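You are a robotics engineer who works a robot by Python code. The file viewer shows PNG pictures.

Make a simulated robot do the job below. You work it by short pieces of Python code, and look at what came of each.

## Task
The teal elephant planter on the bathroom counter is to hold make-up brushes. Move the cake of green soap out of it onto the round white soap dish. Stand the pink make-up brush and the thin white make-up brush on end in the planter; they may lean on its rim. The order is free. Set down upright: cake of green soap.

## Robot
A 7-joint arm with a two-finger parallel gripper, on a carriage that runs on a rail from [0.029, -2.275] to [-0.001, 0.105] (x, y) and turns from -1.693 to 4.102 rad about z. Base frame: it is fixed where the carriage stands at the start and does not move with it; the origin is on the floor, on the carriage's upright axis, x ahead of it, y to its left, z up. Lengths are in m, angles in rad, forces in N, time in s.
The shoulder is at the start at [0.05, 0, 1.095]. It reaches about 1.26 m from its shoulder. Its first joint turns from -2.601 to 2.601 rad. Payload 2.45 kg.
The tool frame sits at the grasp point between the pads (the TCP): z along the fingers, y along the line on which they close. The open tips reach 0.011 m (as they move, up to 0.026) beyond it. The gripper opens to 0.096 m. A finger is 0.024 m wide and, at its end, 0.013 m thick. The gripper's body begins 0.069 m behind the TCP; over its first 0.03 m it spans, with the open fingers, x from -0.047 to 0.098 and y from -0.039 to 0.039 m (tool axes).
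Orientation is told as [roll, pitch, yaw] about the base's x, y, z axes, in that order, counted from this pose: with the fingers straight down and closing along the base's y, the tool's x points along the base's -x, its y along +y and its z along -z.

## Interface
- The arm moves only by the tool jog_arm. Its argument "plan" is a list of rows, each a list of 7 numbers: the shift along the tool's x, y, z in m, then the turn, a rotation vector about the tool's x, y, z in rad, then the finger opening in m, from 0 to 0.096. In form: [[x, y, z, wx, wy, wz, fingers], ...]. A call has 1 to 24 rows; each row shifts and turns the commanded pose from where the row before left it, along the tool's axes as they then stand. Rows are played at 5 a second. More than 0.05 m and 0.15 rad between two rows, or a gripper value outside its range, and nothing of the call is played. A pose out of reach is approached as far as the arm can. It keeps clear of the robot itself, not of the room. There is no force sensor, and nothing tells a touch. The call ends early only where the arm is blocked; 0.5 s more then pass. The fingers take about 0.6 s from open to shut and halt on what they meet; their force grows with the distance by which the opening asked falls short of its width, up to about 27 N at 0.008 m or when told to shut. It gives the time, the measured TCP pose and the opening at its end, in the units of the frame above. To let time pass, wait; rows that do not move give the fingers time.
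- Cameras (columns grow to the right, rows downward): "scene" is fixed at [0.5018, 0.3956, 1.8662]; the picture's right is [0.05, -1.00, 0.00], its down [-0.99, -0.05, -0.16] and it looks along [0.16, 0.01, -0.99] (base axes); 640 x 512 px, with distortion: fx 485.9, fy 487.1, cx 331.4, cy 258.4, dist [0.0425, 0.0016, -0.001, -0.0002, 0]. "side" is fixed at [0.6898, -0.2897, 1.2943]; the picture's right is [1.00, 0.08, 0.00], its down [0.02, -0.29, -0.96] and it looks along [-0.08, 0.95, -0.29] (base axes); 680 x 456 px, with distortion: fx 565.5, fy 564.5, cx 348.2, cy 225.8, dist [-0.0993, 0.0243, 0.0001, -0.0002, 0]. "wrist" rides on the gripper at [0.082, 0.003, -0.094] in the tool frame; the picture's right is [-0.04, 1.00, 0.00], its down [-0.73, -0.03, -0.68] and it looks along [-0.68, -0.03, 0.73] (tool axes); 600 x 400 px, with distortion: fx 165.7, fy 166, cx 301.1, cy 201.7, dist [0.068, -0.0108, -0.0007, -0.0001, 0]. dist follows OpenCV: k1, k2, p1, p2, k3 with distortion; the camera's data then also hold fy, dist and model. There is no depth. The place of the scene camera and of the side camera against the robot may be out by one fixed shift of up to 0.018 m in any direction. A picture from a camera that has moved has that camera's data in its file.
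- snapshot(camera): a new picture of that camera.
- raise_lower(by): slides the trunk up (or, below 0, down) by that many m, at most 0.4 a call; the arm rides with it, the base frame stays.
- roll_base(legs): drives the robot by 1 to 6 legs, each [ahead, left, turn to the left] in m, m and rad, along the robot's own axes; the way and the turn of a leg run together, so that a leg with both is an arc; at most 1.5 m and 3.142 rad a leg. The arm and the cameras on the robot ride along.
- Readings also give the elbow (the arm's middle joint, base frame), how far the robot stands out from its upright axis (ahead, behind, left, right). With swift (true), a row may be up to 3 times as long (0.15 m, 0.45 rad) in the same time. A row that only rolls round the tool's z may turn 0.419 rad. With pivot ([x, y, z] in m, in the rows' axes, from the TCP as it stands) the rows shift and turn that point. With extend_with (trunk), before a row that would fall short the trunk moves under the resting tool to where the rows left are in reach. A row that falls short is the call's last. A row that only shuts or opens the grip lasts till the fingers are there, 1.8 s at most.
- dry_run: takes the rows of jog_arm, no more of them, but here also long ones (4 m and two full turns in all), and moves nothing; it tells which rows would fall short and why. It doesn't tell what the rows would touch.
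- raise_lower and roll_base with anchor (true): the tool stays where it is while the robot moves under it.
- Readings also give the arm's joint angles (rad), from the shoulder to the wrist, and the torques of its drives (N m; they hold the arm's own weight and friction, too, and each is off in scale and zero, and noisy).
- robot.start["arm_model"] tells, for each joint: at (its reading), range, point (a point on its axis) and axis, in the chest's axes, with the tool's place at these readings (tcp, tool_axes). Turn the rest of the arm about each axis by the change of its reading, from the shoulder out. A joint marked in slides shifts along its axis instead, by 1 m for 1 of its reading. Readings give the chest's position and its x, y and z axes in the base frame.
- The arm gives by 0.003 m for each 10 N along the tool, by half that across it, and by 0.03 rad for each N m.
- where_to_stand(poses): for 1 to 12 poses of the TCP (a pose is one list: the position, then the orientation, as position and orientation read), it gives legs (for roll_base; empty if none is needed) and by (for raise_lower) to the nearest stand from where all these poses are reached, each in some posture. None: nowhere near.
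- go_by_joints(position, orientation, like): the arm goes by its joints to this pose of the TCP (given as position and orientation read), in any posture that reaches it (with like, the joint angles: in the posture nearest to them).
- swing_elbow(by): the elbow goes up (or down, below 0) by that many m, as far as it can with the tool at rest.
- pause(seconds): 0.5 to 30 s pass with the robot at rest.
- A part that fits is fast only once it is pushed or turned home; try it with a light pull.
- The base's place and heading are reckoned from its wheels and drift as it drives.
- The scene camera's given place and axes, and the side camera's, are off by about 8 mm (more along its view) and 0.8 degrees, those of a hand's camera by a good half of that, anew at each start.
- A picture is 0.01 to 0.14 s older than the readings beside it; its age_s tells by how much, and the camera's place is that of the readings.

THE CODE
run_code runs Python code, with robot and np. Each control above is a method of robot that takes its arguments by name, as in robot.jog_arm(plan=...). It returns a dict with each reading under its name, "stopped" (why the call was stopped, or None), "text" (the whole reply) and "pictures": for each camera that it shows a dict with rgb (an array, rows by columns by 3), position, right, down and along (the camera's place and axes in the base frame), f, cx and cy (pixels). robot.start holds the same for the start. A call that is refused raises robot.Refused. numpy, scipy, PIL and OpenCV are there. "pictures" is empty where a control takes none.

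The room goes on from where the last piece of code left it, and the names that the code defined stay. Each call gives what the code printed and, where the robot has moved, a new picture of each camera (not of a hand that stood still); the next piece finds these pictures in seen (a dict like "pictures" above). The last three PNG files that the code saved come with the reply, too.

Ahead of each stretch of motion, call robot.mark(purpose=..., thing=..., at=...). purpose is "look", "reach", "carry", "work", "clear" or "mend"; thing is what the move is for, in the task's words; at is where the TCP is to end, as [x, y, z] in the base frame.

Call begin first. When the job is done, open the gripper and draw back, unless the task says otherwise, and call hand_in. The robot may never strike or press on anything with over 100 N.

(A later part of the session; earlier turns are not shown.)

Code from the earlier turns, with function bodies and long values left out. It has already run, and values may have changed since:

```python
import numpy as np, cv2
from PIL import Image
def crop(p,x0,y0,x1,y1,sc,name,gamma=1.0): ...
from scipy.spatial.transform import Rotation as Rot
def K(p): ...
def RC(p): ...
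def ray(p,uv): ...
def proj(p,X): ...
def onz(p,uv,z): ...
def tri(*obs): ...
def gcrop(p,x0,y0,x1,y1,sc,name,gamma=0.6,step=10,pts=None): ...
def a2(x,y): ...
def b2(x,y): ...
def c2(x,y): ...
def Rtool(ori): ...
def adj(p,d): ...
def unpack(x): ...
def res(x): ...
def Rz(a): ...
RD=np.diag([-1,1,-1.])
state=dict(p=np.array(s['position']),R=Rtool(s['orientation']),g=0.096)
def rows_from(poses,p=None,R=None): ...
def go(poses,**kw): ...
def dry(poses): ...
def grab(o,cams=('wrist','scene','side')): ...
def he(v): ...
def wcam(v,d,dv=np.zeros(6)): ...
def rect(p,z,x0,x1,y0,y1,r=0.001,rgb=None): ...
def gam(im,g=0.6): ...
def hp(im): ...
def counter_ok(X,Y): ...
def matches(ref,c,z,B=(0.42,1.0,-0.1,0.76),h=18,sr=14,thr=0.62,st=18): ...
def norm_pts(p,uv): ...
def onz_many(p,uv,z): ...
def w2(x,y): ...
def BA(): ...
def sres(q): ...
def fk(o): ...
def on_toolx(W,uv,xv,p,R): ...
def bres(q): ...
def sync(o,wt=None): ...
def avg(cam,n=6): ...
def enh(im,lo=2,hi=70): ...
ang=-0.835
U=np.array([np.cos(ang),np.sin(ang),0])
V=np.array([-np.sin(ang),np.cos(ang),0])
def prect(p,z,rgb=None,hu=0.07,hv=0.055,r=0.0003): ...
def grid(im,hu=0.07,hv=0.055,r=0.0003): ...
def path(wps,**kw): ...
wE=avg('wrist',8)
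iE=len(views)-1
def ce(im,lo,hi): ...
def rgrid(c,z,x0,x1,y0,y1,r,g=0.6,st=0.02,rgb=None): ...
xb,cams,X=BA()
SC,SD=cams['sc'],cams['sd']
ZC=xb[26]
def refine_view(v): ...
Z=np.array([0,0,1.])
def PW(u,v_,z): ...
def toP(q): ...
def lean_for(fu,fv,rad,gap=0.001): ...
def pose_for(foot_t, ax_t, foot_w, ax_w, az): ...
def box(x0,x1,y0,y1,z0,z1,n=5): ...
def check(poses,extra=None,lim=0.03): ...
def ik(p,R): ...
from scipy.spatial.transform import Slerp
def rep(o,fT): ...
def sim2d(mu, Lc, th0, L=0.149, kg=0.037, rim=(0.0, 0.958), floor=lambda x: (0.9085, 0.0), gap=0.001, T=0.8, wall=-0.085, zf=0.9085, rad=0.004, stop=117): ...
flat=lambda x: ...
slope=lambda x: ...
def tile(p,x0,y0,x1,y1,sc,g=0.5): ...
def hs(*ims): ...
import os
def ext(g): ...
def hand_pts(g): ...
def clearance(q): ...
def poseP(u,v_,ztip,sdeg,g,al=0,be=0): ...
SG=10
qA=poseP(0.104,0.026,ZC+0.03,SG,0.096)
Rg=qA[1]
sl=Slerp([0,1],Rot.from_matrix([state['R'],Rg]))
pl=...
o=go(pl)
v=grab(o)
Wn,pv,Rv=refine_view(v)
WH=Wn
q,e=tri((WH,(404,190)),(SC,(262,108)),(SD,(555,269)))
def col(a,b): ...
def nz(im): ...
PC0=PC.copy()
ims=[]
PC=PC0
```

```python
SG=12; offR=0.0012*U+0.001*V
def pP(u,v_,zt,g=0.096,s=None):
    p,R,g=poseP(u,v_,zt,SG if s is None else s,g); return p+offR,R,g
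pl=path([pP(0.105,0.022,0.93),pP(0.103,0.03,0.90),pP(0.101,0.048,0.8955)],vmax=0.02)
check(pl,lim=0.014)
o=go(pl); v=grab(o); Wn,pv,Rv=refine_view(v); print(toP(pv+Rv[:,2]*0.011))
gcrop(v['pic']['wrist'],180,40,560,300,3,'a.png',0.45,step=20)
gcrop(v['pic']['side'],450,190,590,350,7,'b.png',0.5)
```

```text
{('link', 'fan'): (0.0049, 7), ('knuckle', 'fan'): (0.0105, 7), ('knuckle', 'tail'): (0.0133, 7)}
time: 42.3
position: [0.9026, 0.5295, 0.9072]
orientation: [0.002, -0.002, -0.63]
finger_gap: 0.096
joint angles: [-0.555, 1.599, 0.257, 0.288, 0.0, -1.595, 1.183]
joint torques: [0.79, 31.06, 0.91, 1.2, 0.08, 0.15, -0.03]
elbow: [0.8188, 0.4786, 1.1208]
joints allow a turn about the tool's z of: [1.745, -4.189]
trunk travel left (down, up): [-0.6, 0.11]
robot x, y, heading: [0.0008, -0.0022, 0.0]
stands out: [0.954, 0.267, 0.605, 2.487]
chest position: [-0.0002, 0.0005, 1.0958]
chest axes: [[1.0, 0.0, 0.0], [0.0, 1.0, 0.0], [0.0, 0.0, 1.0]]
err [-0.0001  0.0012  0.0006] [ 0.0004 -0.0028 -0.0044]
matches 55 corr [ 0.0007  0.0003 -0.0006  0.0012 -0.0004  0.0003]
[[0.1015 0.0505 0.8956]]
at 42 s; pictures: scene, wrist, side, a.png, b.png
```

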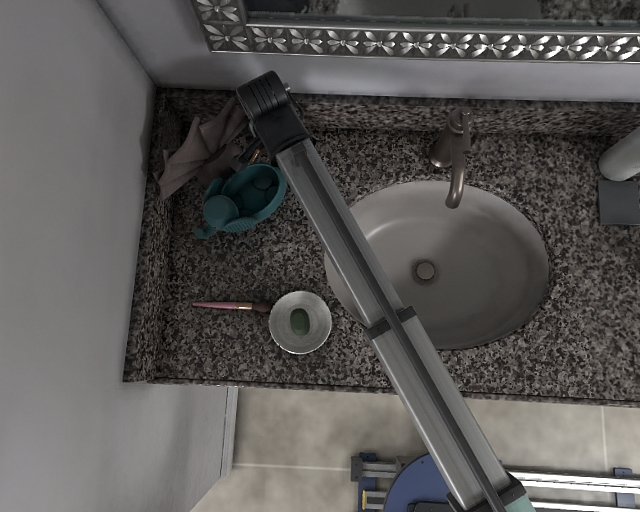

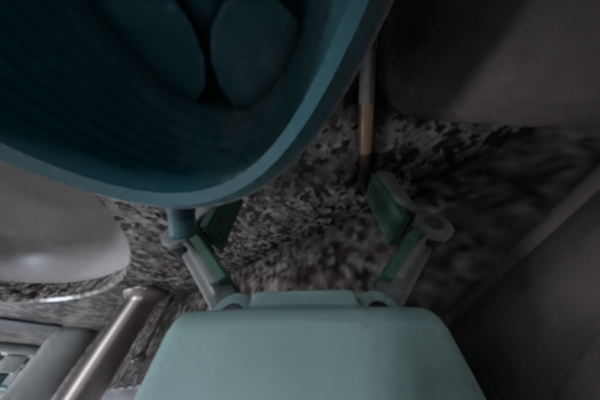

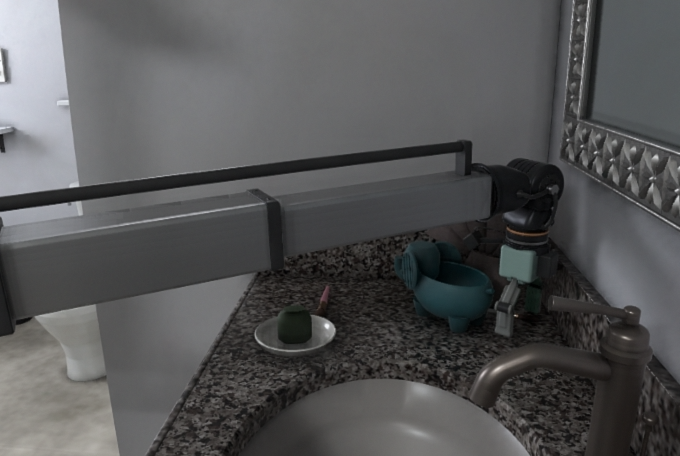

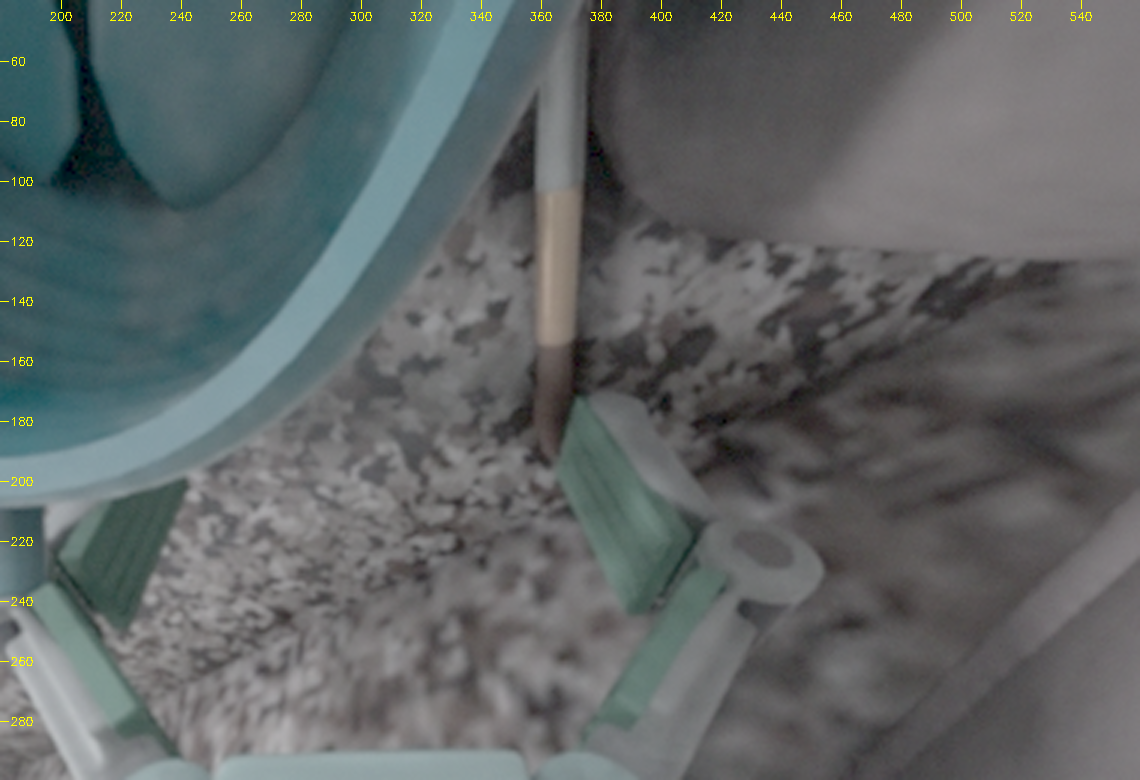

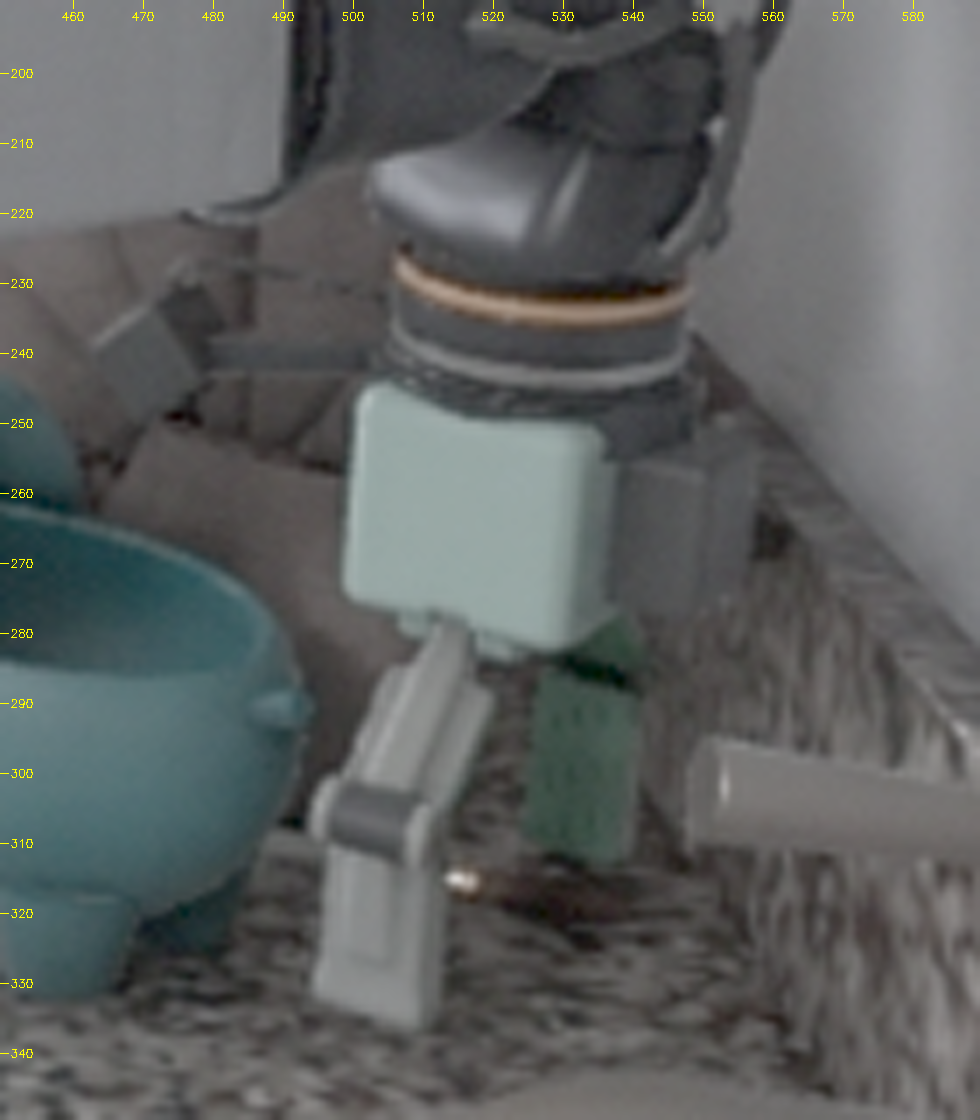

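```python
for u_ in [(366.3,103),(365,155),(364,172),(370.5,172),(362.5,195)]:
    q=onz(Wn,u_,0.8843); print(u_,toP(q)[0],Rv.T@(q-pv))
for nm,a,xv in [('Rn',(372.5,172),.0115),('Rf',(365.5,196),-.0115)]: print(nm,on_toolx(Wn,a,xv,pv,Rv))
print('cmd',toP(state['p']+state['R'][:,2]*.011))
# wing's lower front edge
for u_ in [(478,285),(520,253),(555,213)]:
    o_,d=ray(Wn,u_); 
    for z in (0.97,0.975): print(u_,z,toP(o_+d*(z-o_[2])/d[2])[0])
```

```text
(366.3, 103) [0.0441 0.0781 0.8843] [0.0506 0.0387 0.0223]
(365, 155) [0.0744 0.0912 0.8843] [0.0183 0.0454 0.0224]
(364, 172) [0.0879 0.0964 0.8843] [0.004  0.0477 0.0224]
(370.5, 172) [0.0871 0.1013 0.8843] [0.0037 0.0527 0.0224]
(362.5, 195) [0.1101 0.1048 0.8843] [-0.0195  0.0515  0.0225]
Rn [0.0115 0.0486 0.0105]
Rf [-0.0115  0.0493  0.0119]
cmd [[0.1022 0.049  0.8956]]
(478, 285) 0.97 [0.0777 0.1069 0.97  ]
(478, 285) 0.975 [0.0673 0.0928 0.975 ]
(520, 253) 0.97 [0.0577 0.0999 0.97  ]
(520, 253) 0.975 [0.0513 0.0872 0.975 ]
(555, 213) 0.97 [0.0436 0.0915 0.97  ]
(555, 213) 0.975 [0.04   0.0805 0.975 ]
at 42 s; pictures: none, as the robot has not moved
```

```python
Rg=state['R']; p_=state['p'].copy(); ex,ey=Rg[:,0],Rg[:,1]
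pl=[(p_+0.0035*ey+0.001*ex-0.003*Z,Rg,.096),(p_+0.0058*ey+0.002*ex-0.007*Z,Rg,.096),(p_+0.0062*ey+0.002*ex-0.011*Z,Rg,.096),(p_+0.0062*ey+0.002*ex-0.0132*Z,Rg,.096)]
check([(p+0.0015*V,R,g) for p,R,g in pl],lim=0.008)
o=go(pl); v=grab(o); Wn,pv,Rv=refine_view(v); print(toP(pv+Rv[:,2]*0.011))
gcrop(v['pic']['wrist'],300,100,460,260,6,'a.png',0.45,step=20)
gcrop(v['pic']['side'],480,270,570,350,10,'b.png',0.5)
```

```text
{('finger', 'counter'): (0.0035, 3), ('link', 'fan'): (0.004, 0), ('body', 'fan'): (0.0066, 3), ('wrist', 'fan'): (0.0076, 3)}
time: 43.5
position: [0.9047, 0.5346, 0.8942]
orientation: [0.002, -0.002, -0.63]
finger_gap: 0.096
joint angles: [-0.56, 1.587, 0.258, 0.29, 0.0, -1.581, 1.189]
joint torques: [0.88, 31.43, 0.14, 0.33, 0.05, 0.17, -0.06]
elbow: [0.8177, 0.4828, 1.1097]
joints allow a turn about the tool's z of: [1.745, -4.189]
trunk travel left (down, up): [-0.6, 0.11]
robot x, y, heading: [0.0008, -0.0022, 0.0]
stands out: [0.955, 0.267, 0.612, 2.487]
chest position: [-0.0002, 0.0005, 1.0958]
chest axes: [[1.0, 0.0, 0.0], [0.0, 1.0, 0.0], [0.0, 0.0, 1.0]]
err [-0.      0.0001  0.0008] [ 0.0004 -0.0028 -0.0044]
matches 41 corr [-0.      0.0011 -0.0013  0.0007  0.0004 -0.0001]
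[[0.098  0.0554 0.8819]]
at 44 s; pictures: scene, wrist, side, a.png, b.png
```

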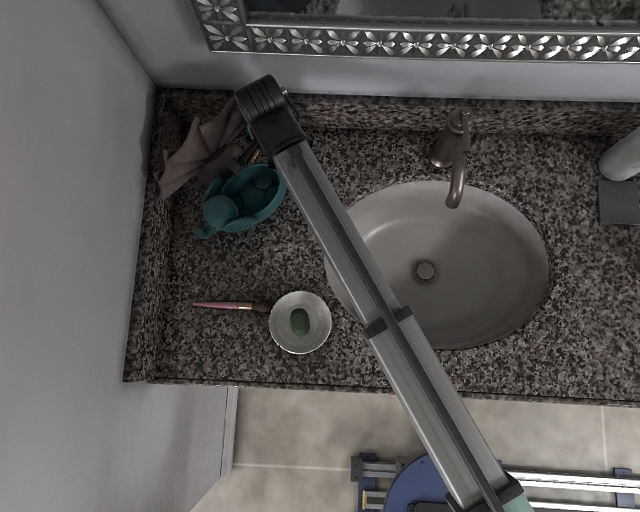

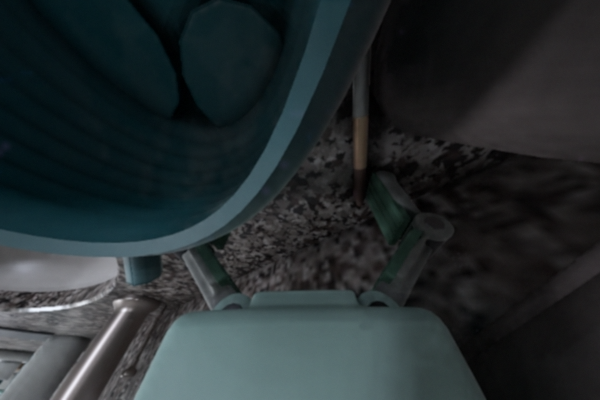

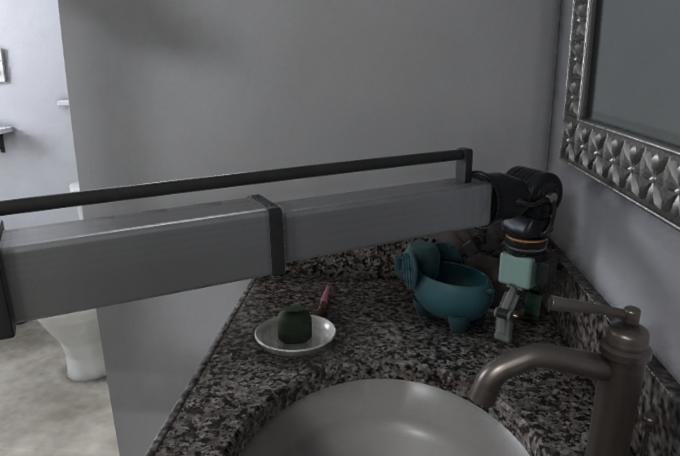

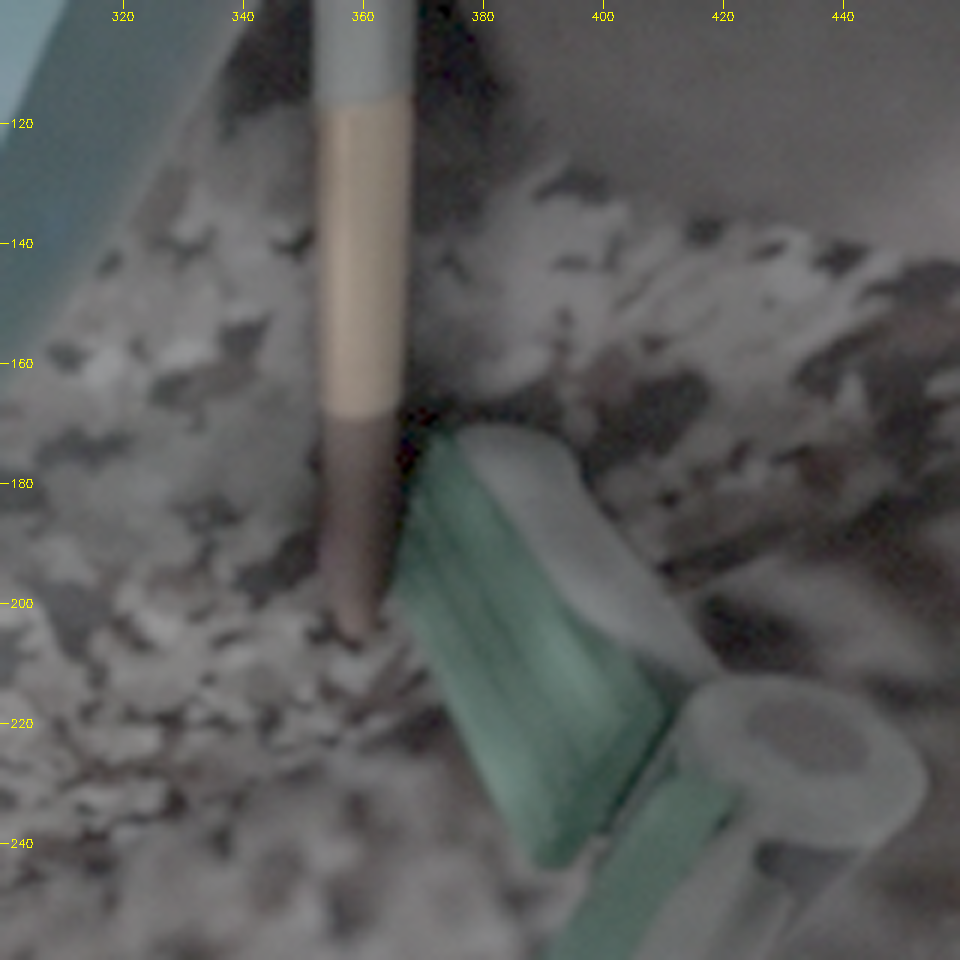

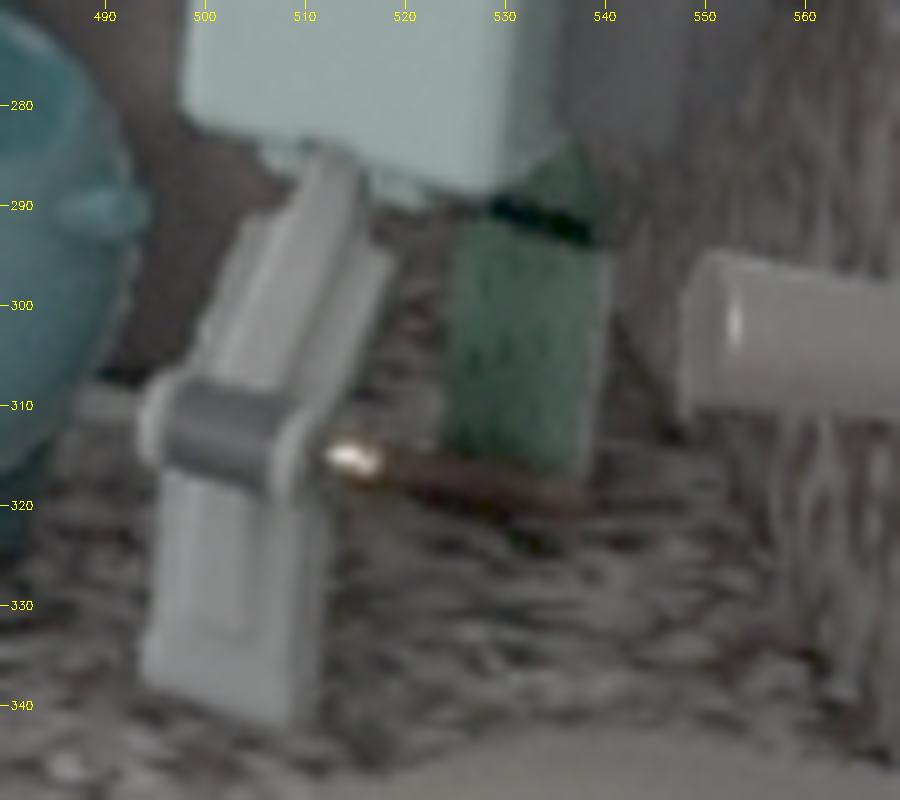

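```python
gs=[0.092,0.087,0.082,0.076,0.069,0.061,0.052,0.043,0.034,0.026]
pl=[]
for i,g in enumerate(gs):
    f_=np.clip((0.07-g)/0.044,0,1)
    p,R,_=poseP(0.0988-0.011*f_,0.0552-0.001*f_,0.8824,12-5*f_,g); pl.append((p,R,g))
print(toP(state['p']+state['R'][:,2]*.011)); check(pl,lim=0.012)
o=go(pl); v=grab(o); Wn,pv,Rv=refine_view(v)
gcrop(v['pic']['wrist'],200,0,440,260,4,'a.png',0.45,step=20)
gcrop(v['pic']['side'],460,260,560,350,10,'b.png',0.5)
```

```text
[[0.099  0.0546 0.8824]]
{('finger', 'counter'): (0.0036, 0), ('knuckle', 'belly'): (0.0047, 9), ('camera', 'ears'): (0.0049, 7), ('body', 'fan'): (0.0074, 5), ('body', 'roll'): (0.0074, 9), ('link', 'belly'): (0.0082, 9), ('body', 'tail'): (0.0087, 0), ('link', 'fan'): (0.009, 1), ('finger', 'belly'): (0.0096, 9), ('wrist', 'fan'): (0.0099, 0), ('body', 'belly'): (0.0109, 0), ('link', 'tail'): (0.0119, 6)}
time: 45.9
position: [0.8959, 0.5437, 0.9101]
orientation: [0.005, -0.002, -0.709]
finger_gap: 0.0262
joint angles: [-0.571, 1.602, 0.257, 0.288, -0.002, -1.595, 1.281]
joint torques: [0.38, 32.14, 0.68, 0.96, 0.03, 0.02, 0.02]
elbow: [0.8092, 0.4903, 1.1213]
joints allow a turn about the tool's z of: [1.571, -4.189]
trunk travel left (down, up): [-0.6, 0.11]
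robot x, y, heading: [0.0008, -0.0022, 0.0]
stands out: [0.947, 0.267, 0.626, 2.487]
chest position: [-0.0003, 0.0005, 1.0958]
chest axes: [[1.0, 0.0, 0.0001], [0.0, 1.0, 0.0], [-0.0001, 0.0, 1.0]]
err [-0.001   0.0012  0.0017] [ 0.0025 -0.0048  0.0038]
matches 58 corr [ 0.0002  0.0005 -0.0005  0.0005  0.0002 -0.0003]
at 46 s; pictures: scene, wrist, side, a.png, b.png
```

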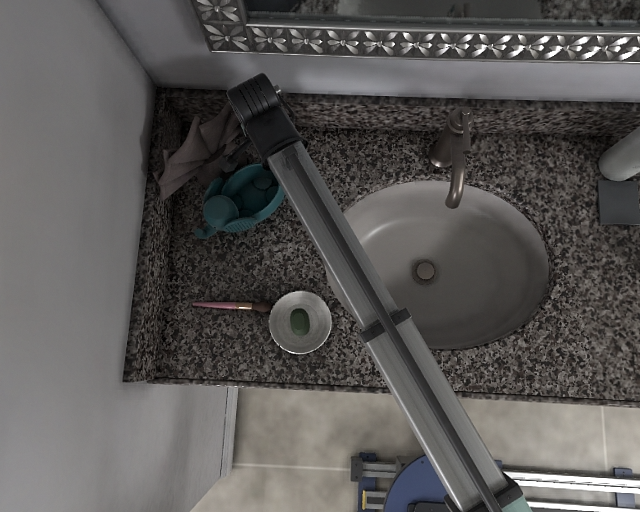

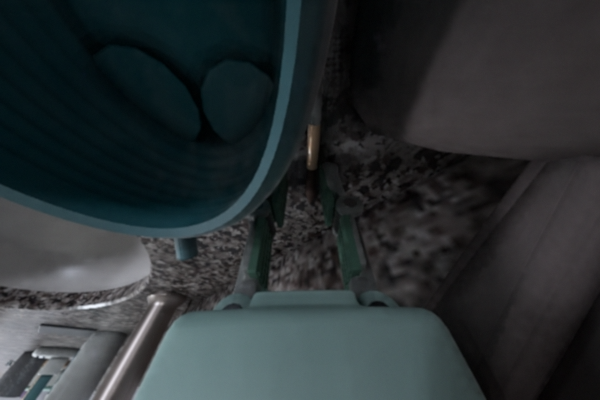

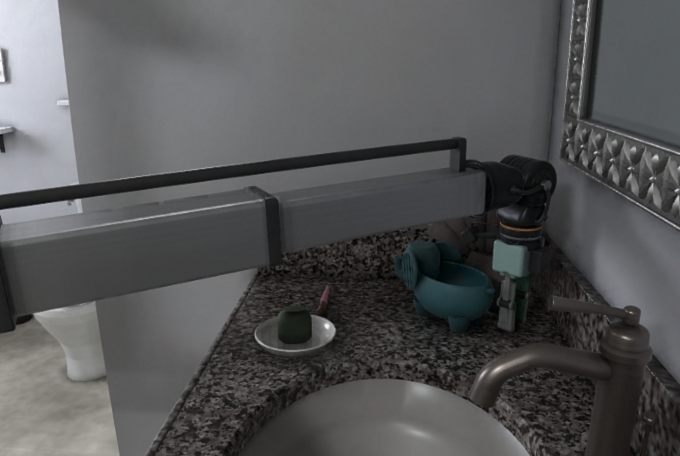

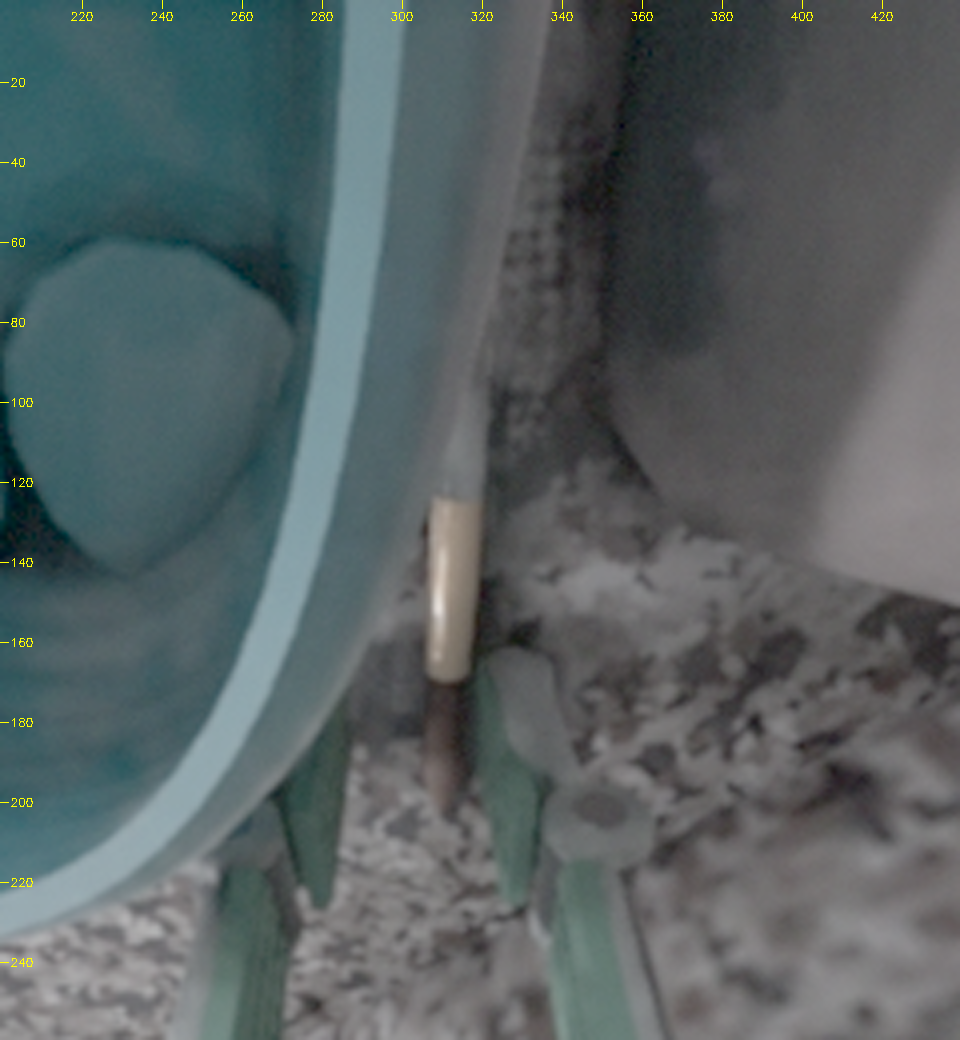

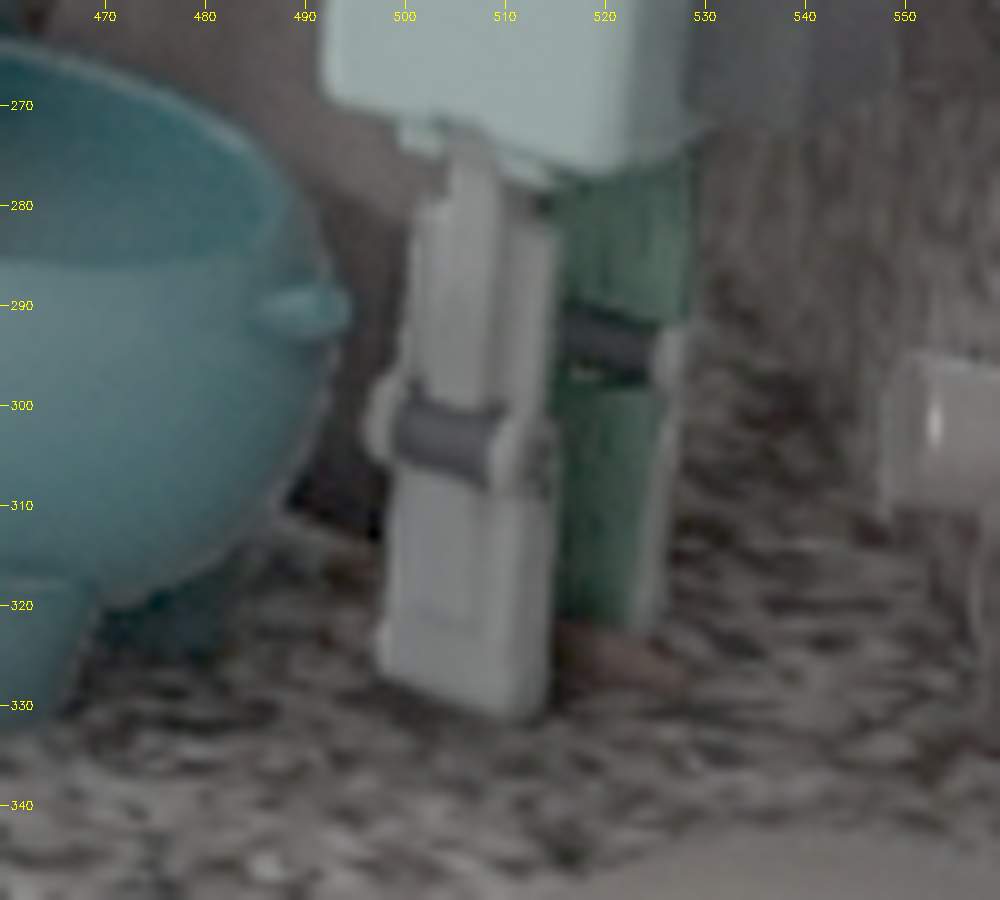

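```python
pl=[]
for g,f_ in ((0.020,0.5),(0.014,1),(0.0,1)):
    p,R,_=poseP(0.0878-0.003*f_,0.0542,0.8824,7-2*f_,0.026); pl.append((p-0.0033*f_*Z,R,g))
check(pl,lim=0.008)
o=go(pl); v=grab(o); Wn,pv,Rv=refine_view(v)
gcrop(v['pic']['wrist'],240,80,380,240,6,'a.png',0.45,step=20)
gcrop(v['pic']['side'],460,260,560,350,10,'b.png',0.5)
```

```text
{('finger', 'counter'): (0.001, 1), ('camera', 'ears'): (0.0021, 2), ('knuckle', 'belly'): (0.004, 1), ('body', 'roll'): (0.0051, 1), ('link', 'belly'): (0.0072, 1)}
time: 47.1
position: [0.8956, 0.545, 0.906]
orientation: [0.006, -0.003, -0.746]
finger_gap: 0.0095
joint angles: [-0.574, 1.599, 0.257, 0.288, -0.002, -1.592, 1.319]
joint torques: [0.38, 30.2, 0.32, 0.92, 0.06, 0.13, -0.03]
elbow: [0.812, 0.4887, 1.117]
joints allow a turn about the tool's z of: [1.571, -4.189]
trunk travel left (down, up): [-0.6, 0.11]
robot x, y, heading: [0.0008, -0.0022, 0.0]
stands out: [0.945, 0.267, 0.63, 2.487]
chest position: [-0.0003, 0.0004, 1.0958]
chest axes: [[1.0, 0.0, 0.0001], [0.0, 1.0, 0.0001], [-0.0001, -0.0001, 1.0]]
err [0.0007 0.0003 0.0009] [ 0.0024 -0.0063  0.0017]
matches 46 corr [-0.0007  0.0006 -0.0004 -0.0003  0.0005 -0.0005]
at 47 s; pictures: scene, wrist, side, a.png, b.png
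```

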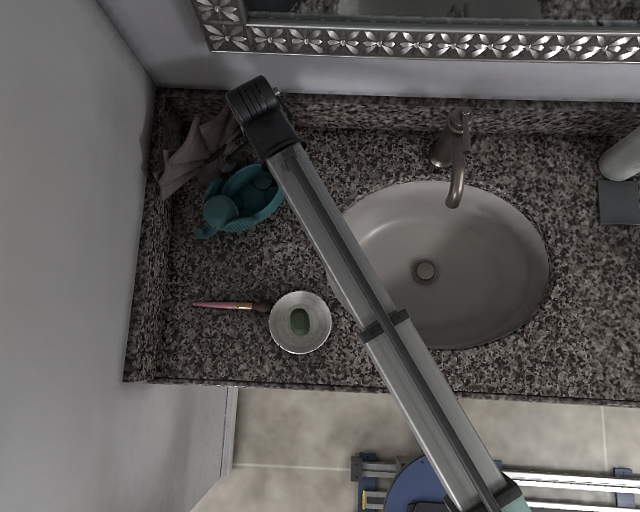

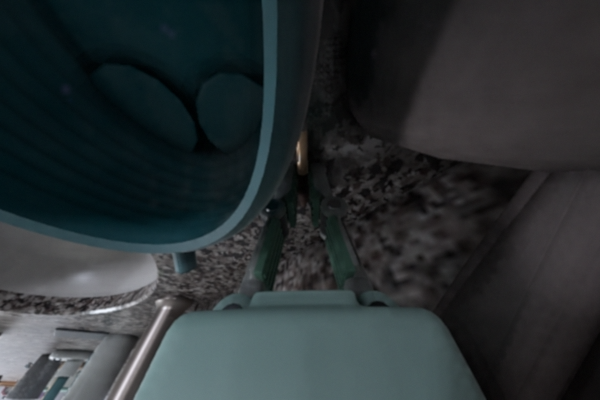

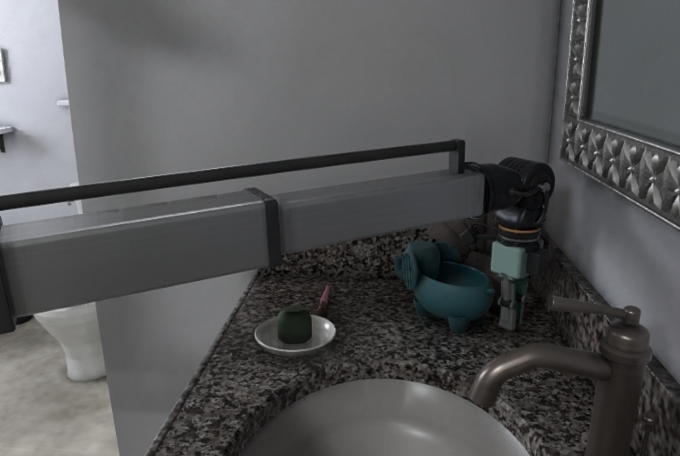

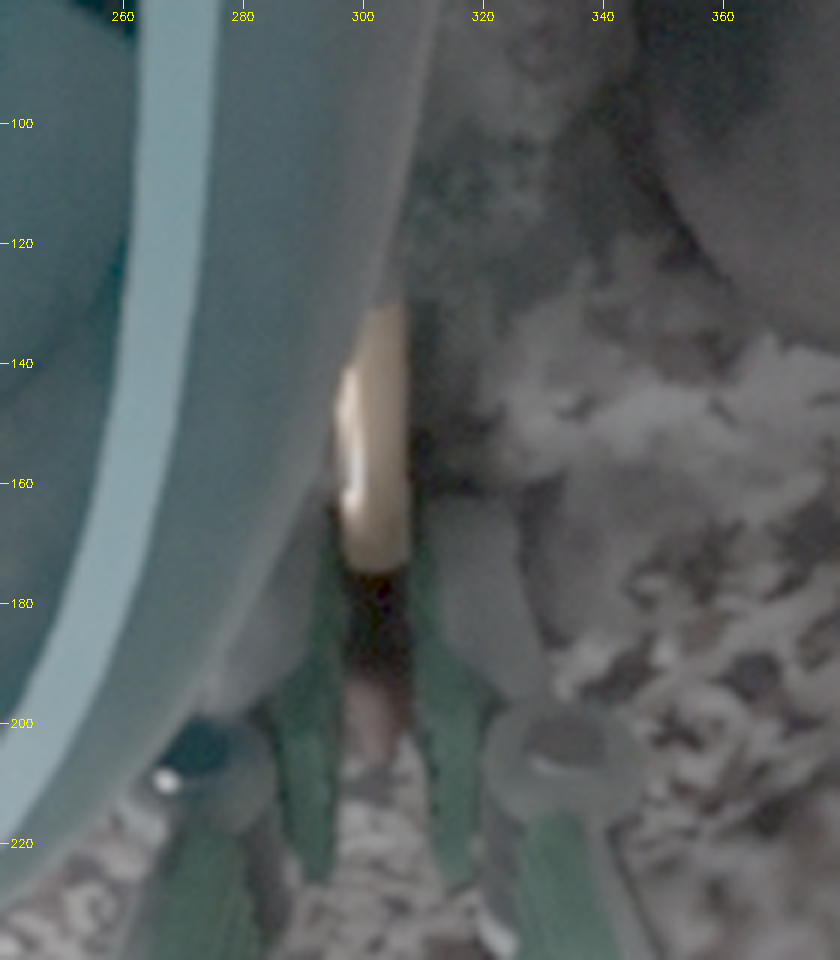

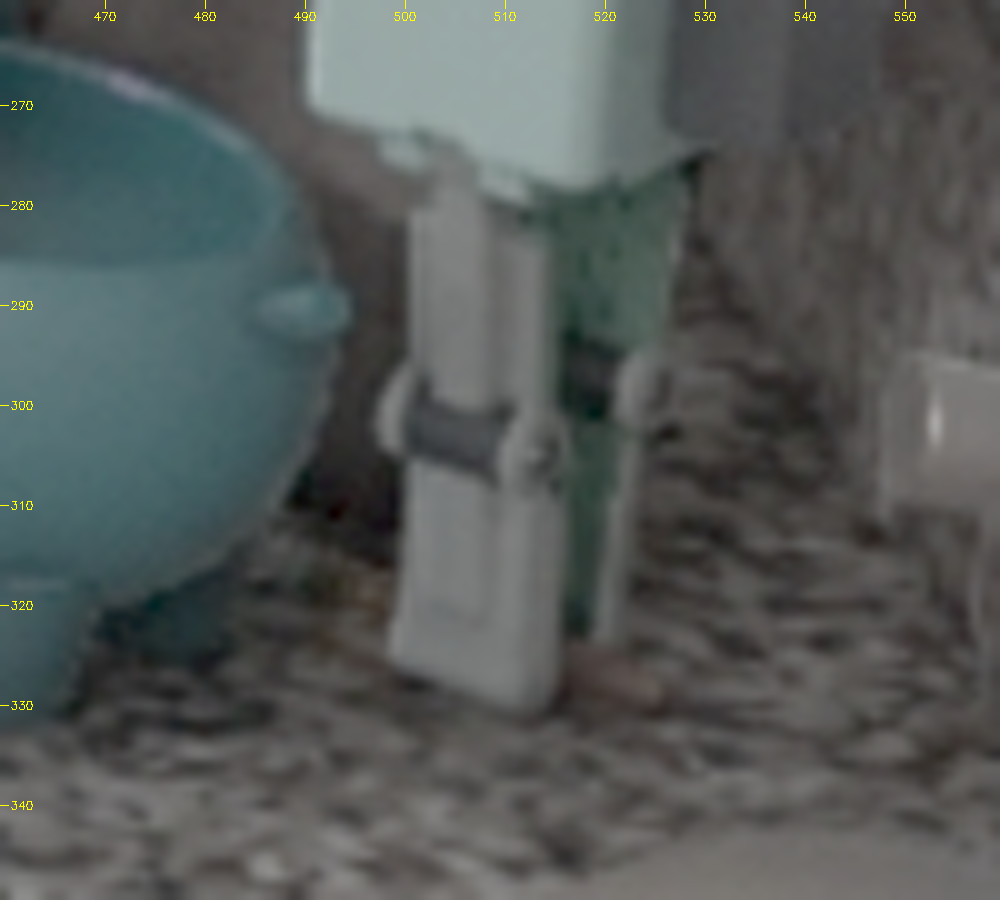

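```python
brush={'brush':np.array([0.122,0,0.0228])+np.linspace(0,.149,40)[:,None]*np.array([-1,0,-0.005])}
def pQ(u,v_,z,s): return PW(u,v_,z),Rz(ang+np.radians(s))@RD,0.0
pl=path([pQ(0.092,0.0525,0.909,3),pQ(0.108,0.046,0.910,-3),pQ(0.135,0.028,0.910,-12),pQ(0.165,0.0,0.911,-24),pQ(0.188,-0.033,0.92,-33),pQ(0.192,-0.06,0.985,-30)],vmax=0.022,wmax=0.1)
check(pl,brush,lim=0.012); print(len(pl))
```

```text
{('brush', 'tail'): (0.0046, 11), ('finger', 'counter'): (0.0057, 0), ('camera', 'ears'): (0.0063, 0), ('brush', 'counter'): (0.0075, 0), ('knuckle', 'belly'): (0.0092, 0), ('body', 'fan'): (0.0099, 0), ('wrist', 'frame'): (0.01, 4), ('body', 'roll'): (0.011, 0)}
13
at 47 s; pictures: none, as the robot has not moved
```

```python
pl=path([pQ(0.092,0.0525,0.909,3),pQ(0.108,0.046,0.910,-3),pQ(0.135,0.027,0.910,-12),pQ(0.166,-0.001,0.911,-23),pQ(0.198,-0.034,0.922,-30),pQ(0.206,-0.05,0.995,-28)],vmax=0.022,wmax=0.1)
check(pl,brush,lim=0.012)
o=go(pl); v=grab(o); Wn,pv,Rv=refine_view(v)
gcrop(v['pic']['wrist'],230,0,380,240,4,'a.png',0.5,step=20)
gcrop(v['pic']['side'],450,220,590,340,8,'b.png',0.5)
```

```text
{('finger', 'counter'): (0.0058, 0), ('camera', 'ears'): (0.0065, 0), ('brush', 'counter'): (0.0076, 0), ('knuckle', 'belly'): (0.0093, 0), ('body', 'fan'): (0.01, 0), ('wrist', 'frame'): (0.0106, 4), ('body', 'roll'): (0.0112, 0)}
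time: 50.2
position: [0.9009, 0.3863, 0.9961]
orientation: [0.003, 0.004, -1.321]
finger_gap: 0.0095
joint angles: [-0.426, 1.696, 0.225, 0.255, 0.002, -1.693, 1.749]
joint torques: [0.43, 29.82, 4.25, 3.89, 0.05, 0.0, -0.03]
elbow: [0.8094, 0.3425, 1.1974]
joints allow a turn about the tool's z of: [1.222, -4.712]
trunk travel left (down, up): [-0.6, 0.11]
robot x, y, heading: [0.0008, -0.0022, 0.0]
stands out: [0.949, 0.267, 0.494, 2.487]
chest position: [-0.0002, 0.0005, 1.0958]
chest axes: [[1.0, 0.0, -0.0001], [0.0, 1.0, 0.0], [0.0001, 0.0, 1.0]]
err [0.0019 0.0014 0.0011] [ 0.0046 -0.0019  0.0027]
matches 70 corr [-0.0012  0.001  -0.0005 -0.0003  0.0001 -0.0014]
at 50 s; pictures: scene, wrist, side, a.png, b.png
```

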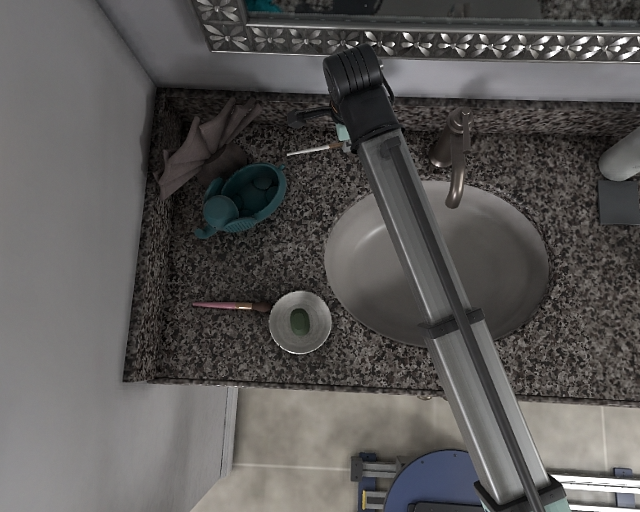

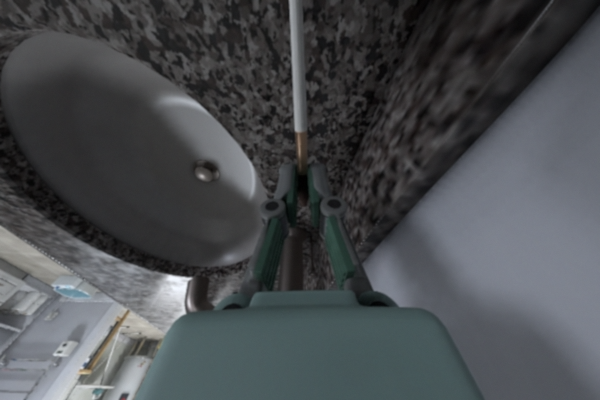

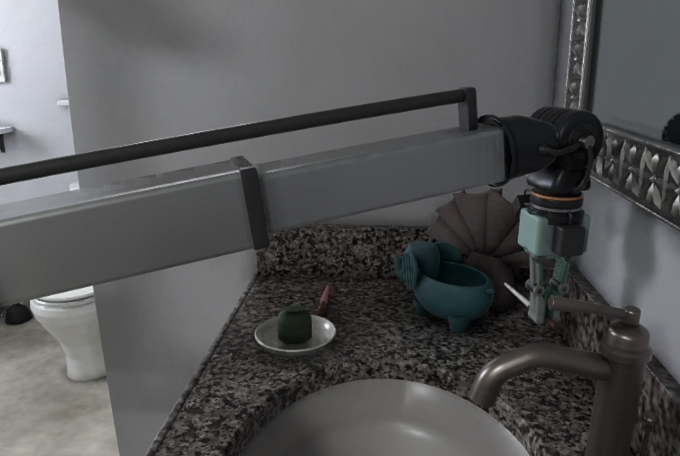

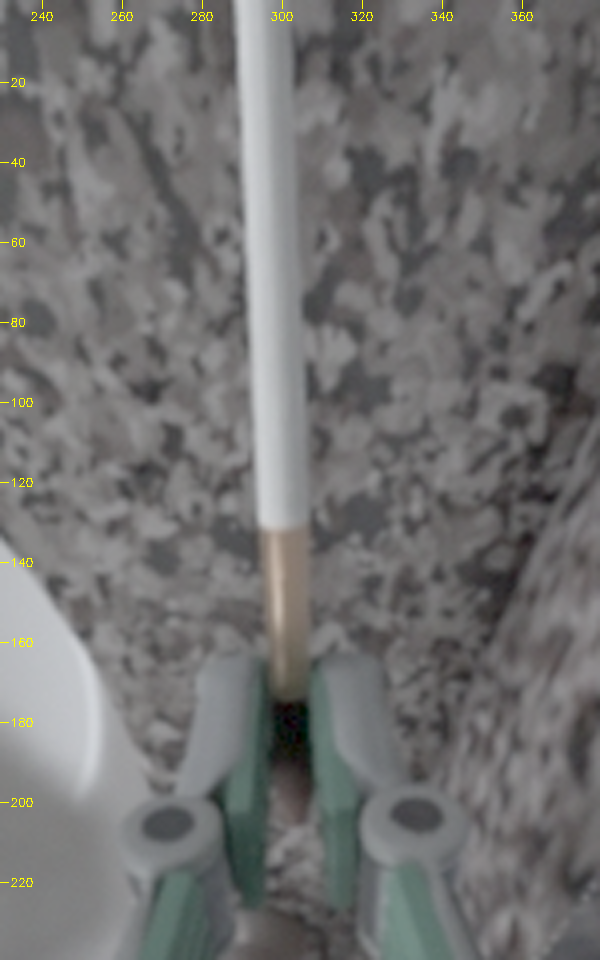

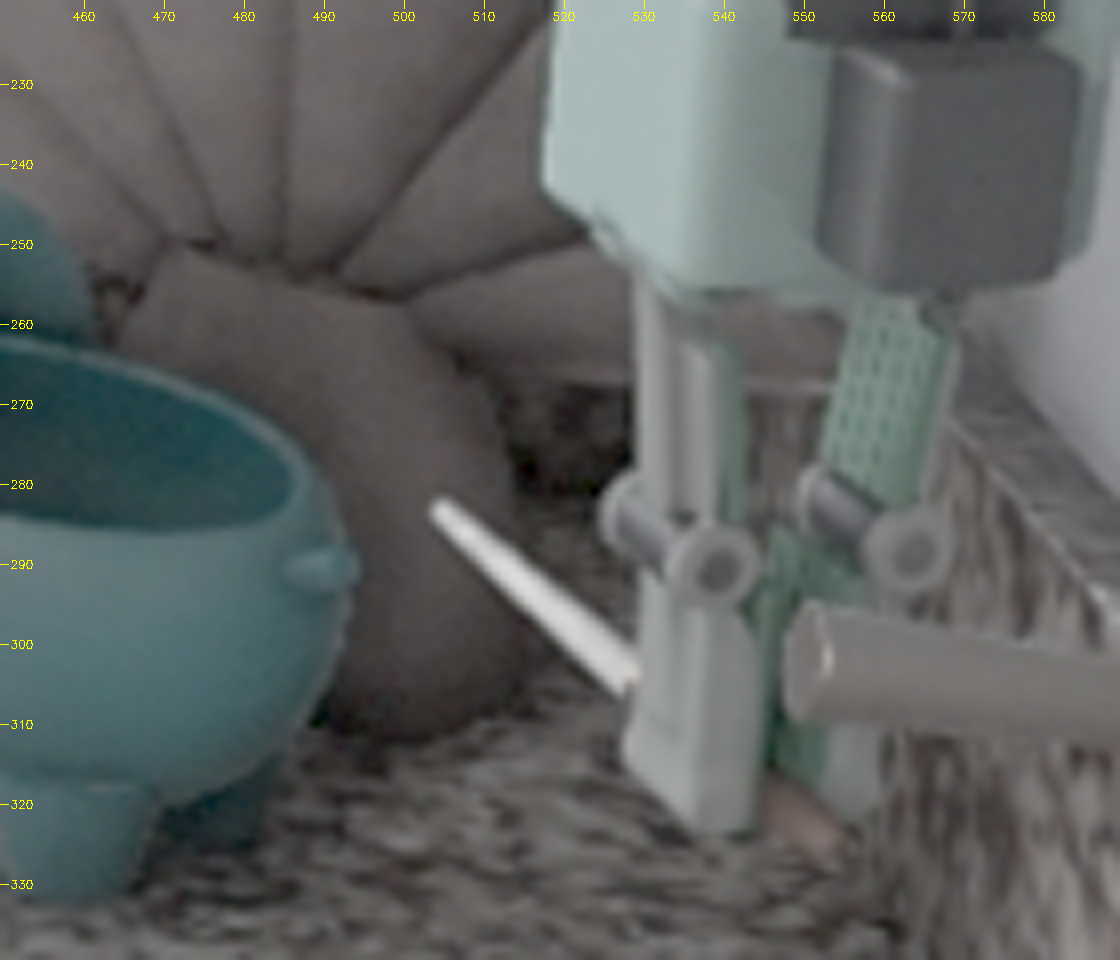

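```python
SCn=dict(SC); SCn['rgb']=avg('scene',6).astype(np.uint8); SDn=dict(SD); SDn['rgb']=avg('side',6).astype(np.uint8)
A=tile(SCn,275,130,355,170,10); B=tile(SCn,195,170,265,240,10)
Image.fromarray(hs(A,B)).save('a.png')
B=tile(SDn,390,232,470,300,9); E=dict(cams[iE]); E['rgb']=wE.astype(np.uint8); A=tile(E,310,0,440,110,6)
Image.fromarray(hs(A,B)).save('b.png'); 
A=tile(cams[8],220,0,380,140,7,0.45); Image.fromarray(A).save('c.png'); os.remove('_t.png')
```

```text
at 50 s; pictures: a.png, b.png, c.png
```

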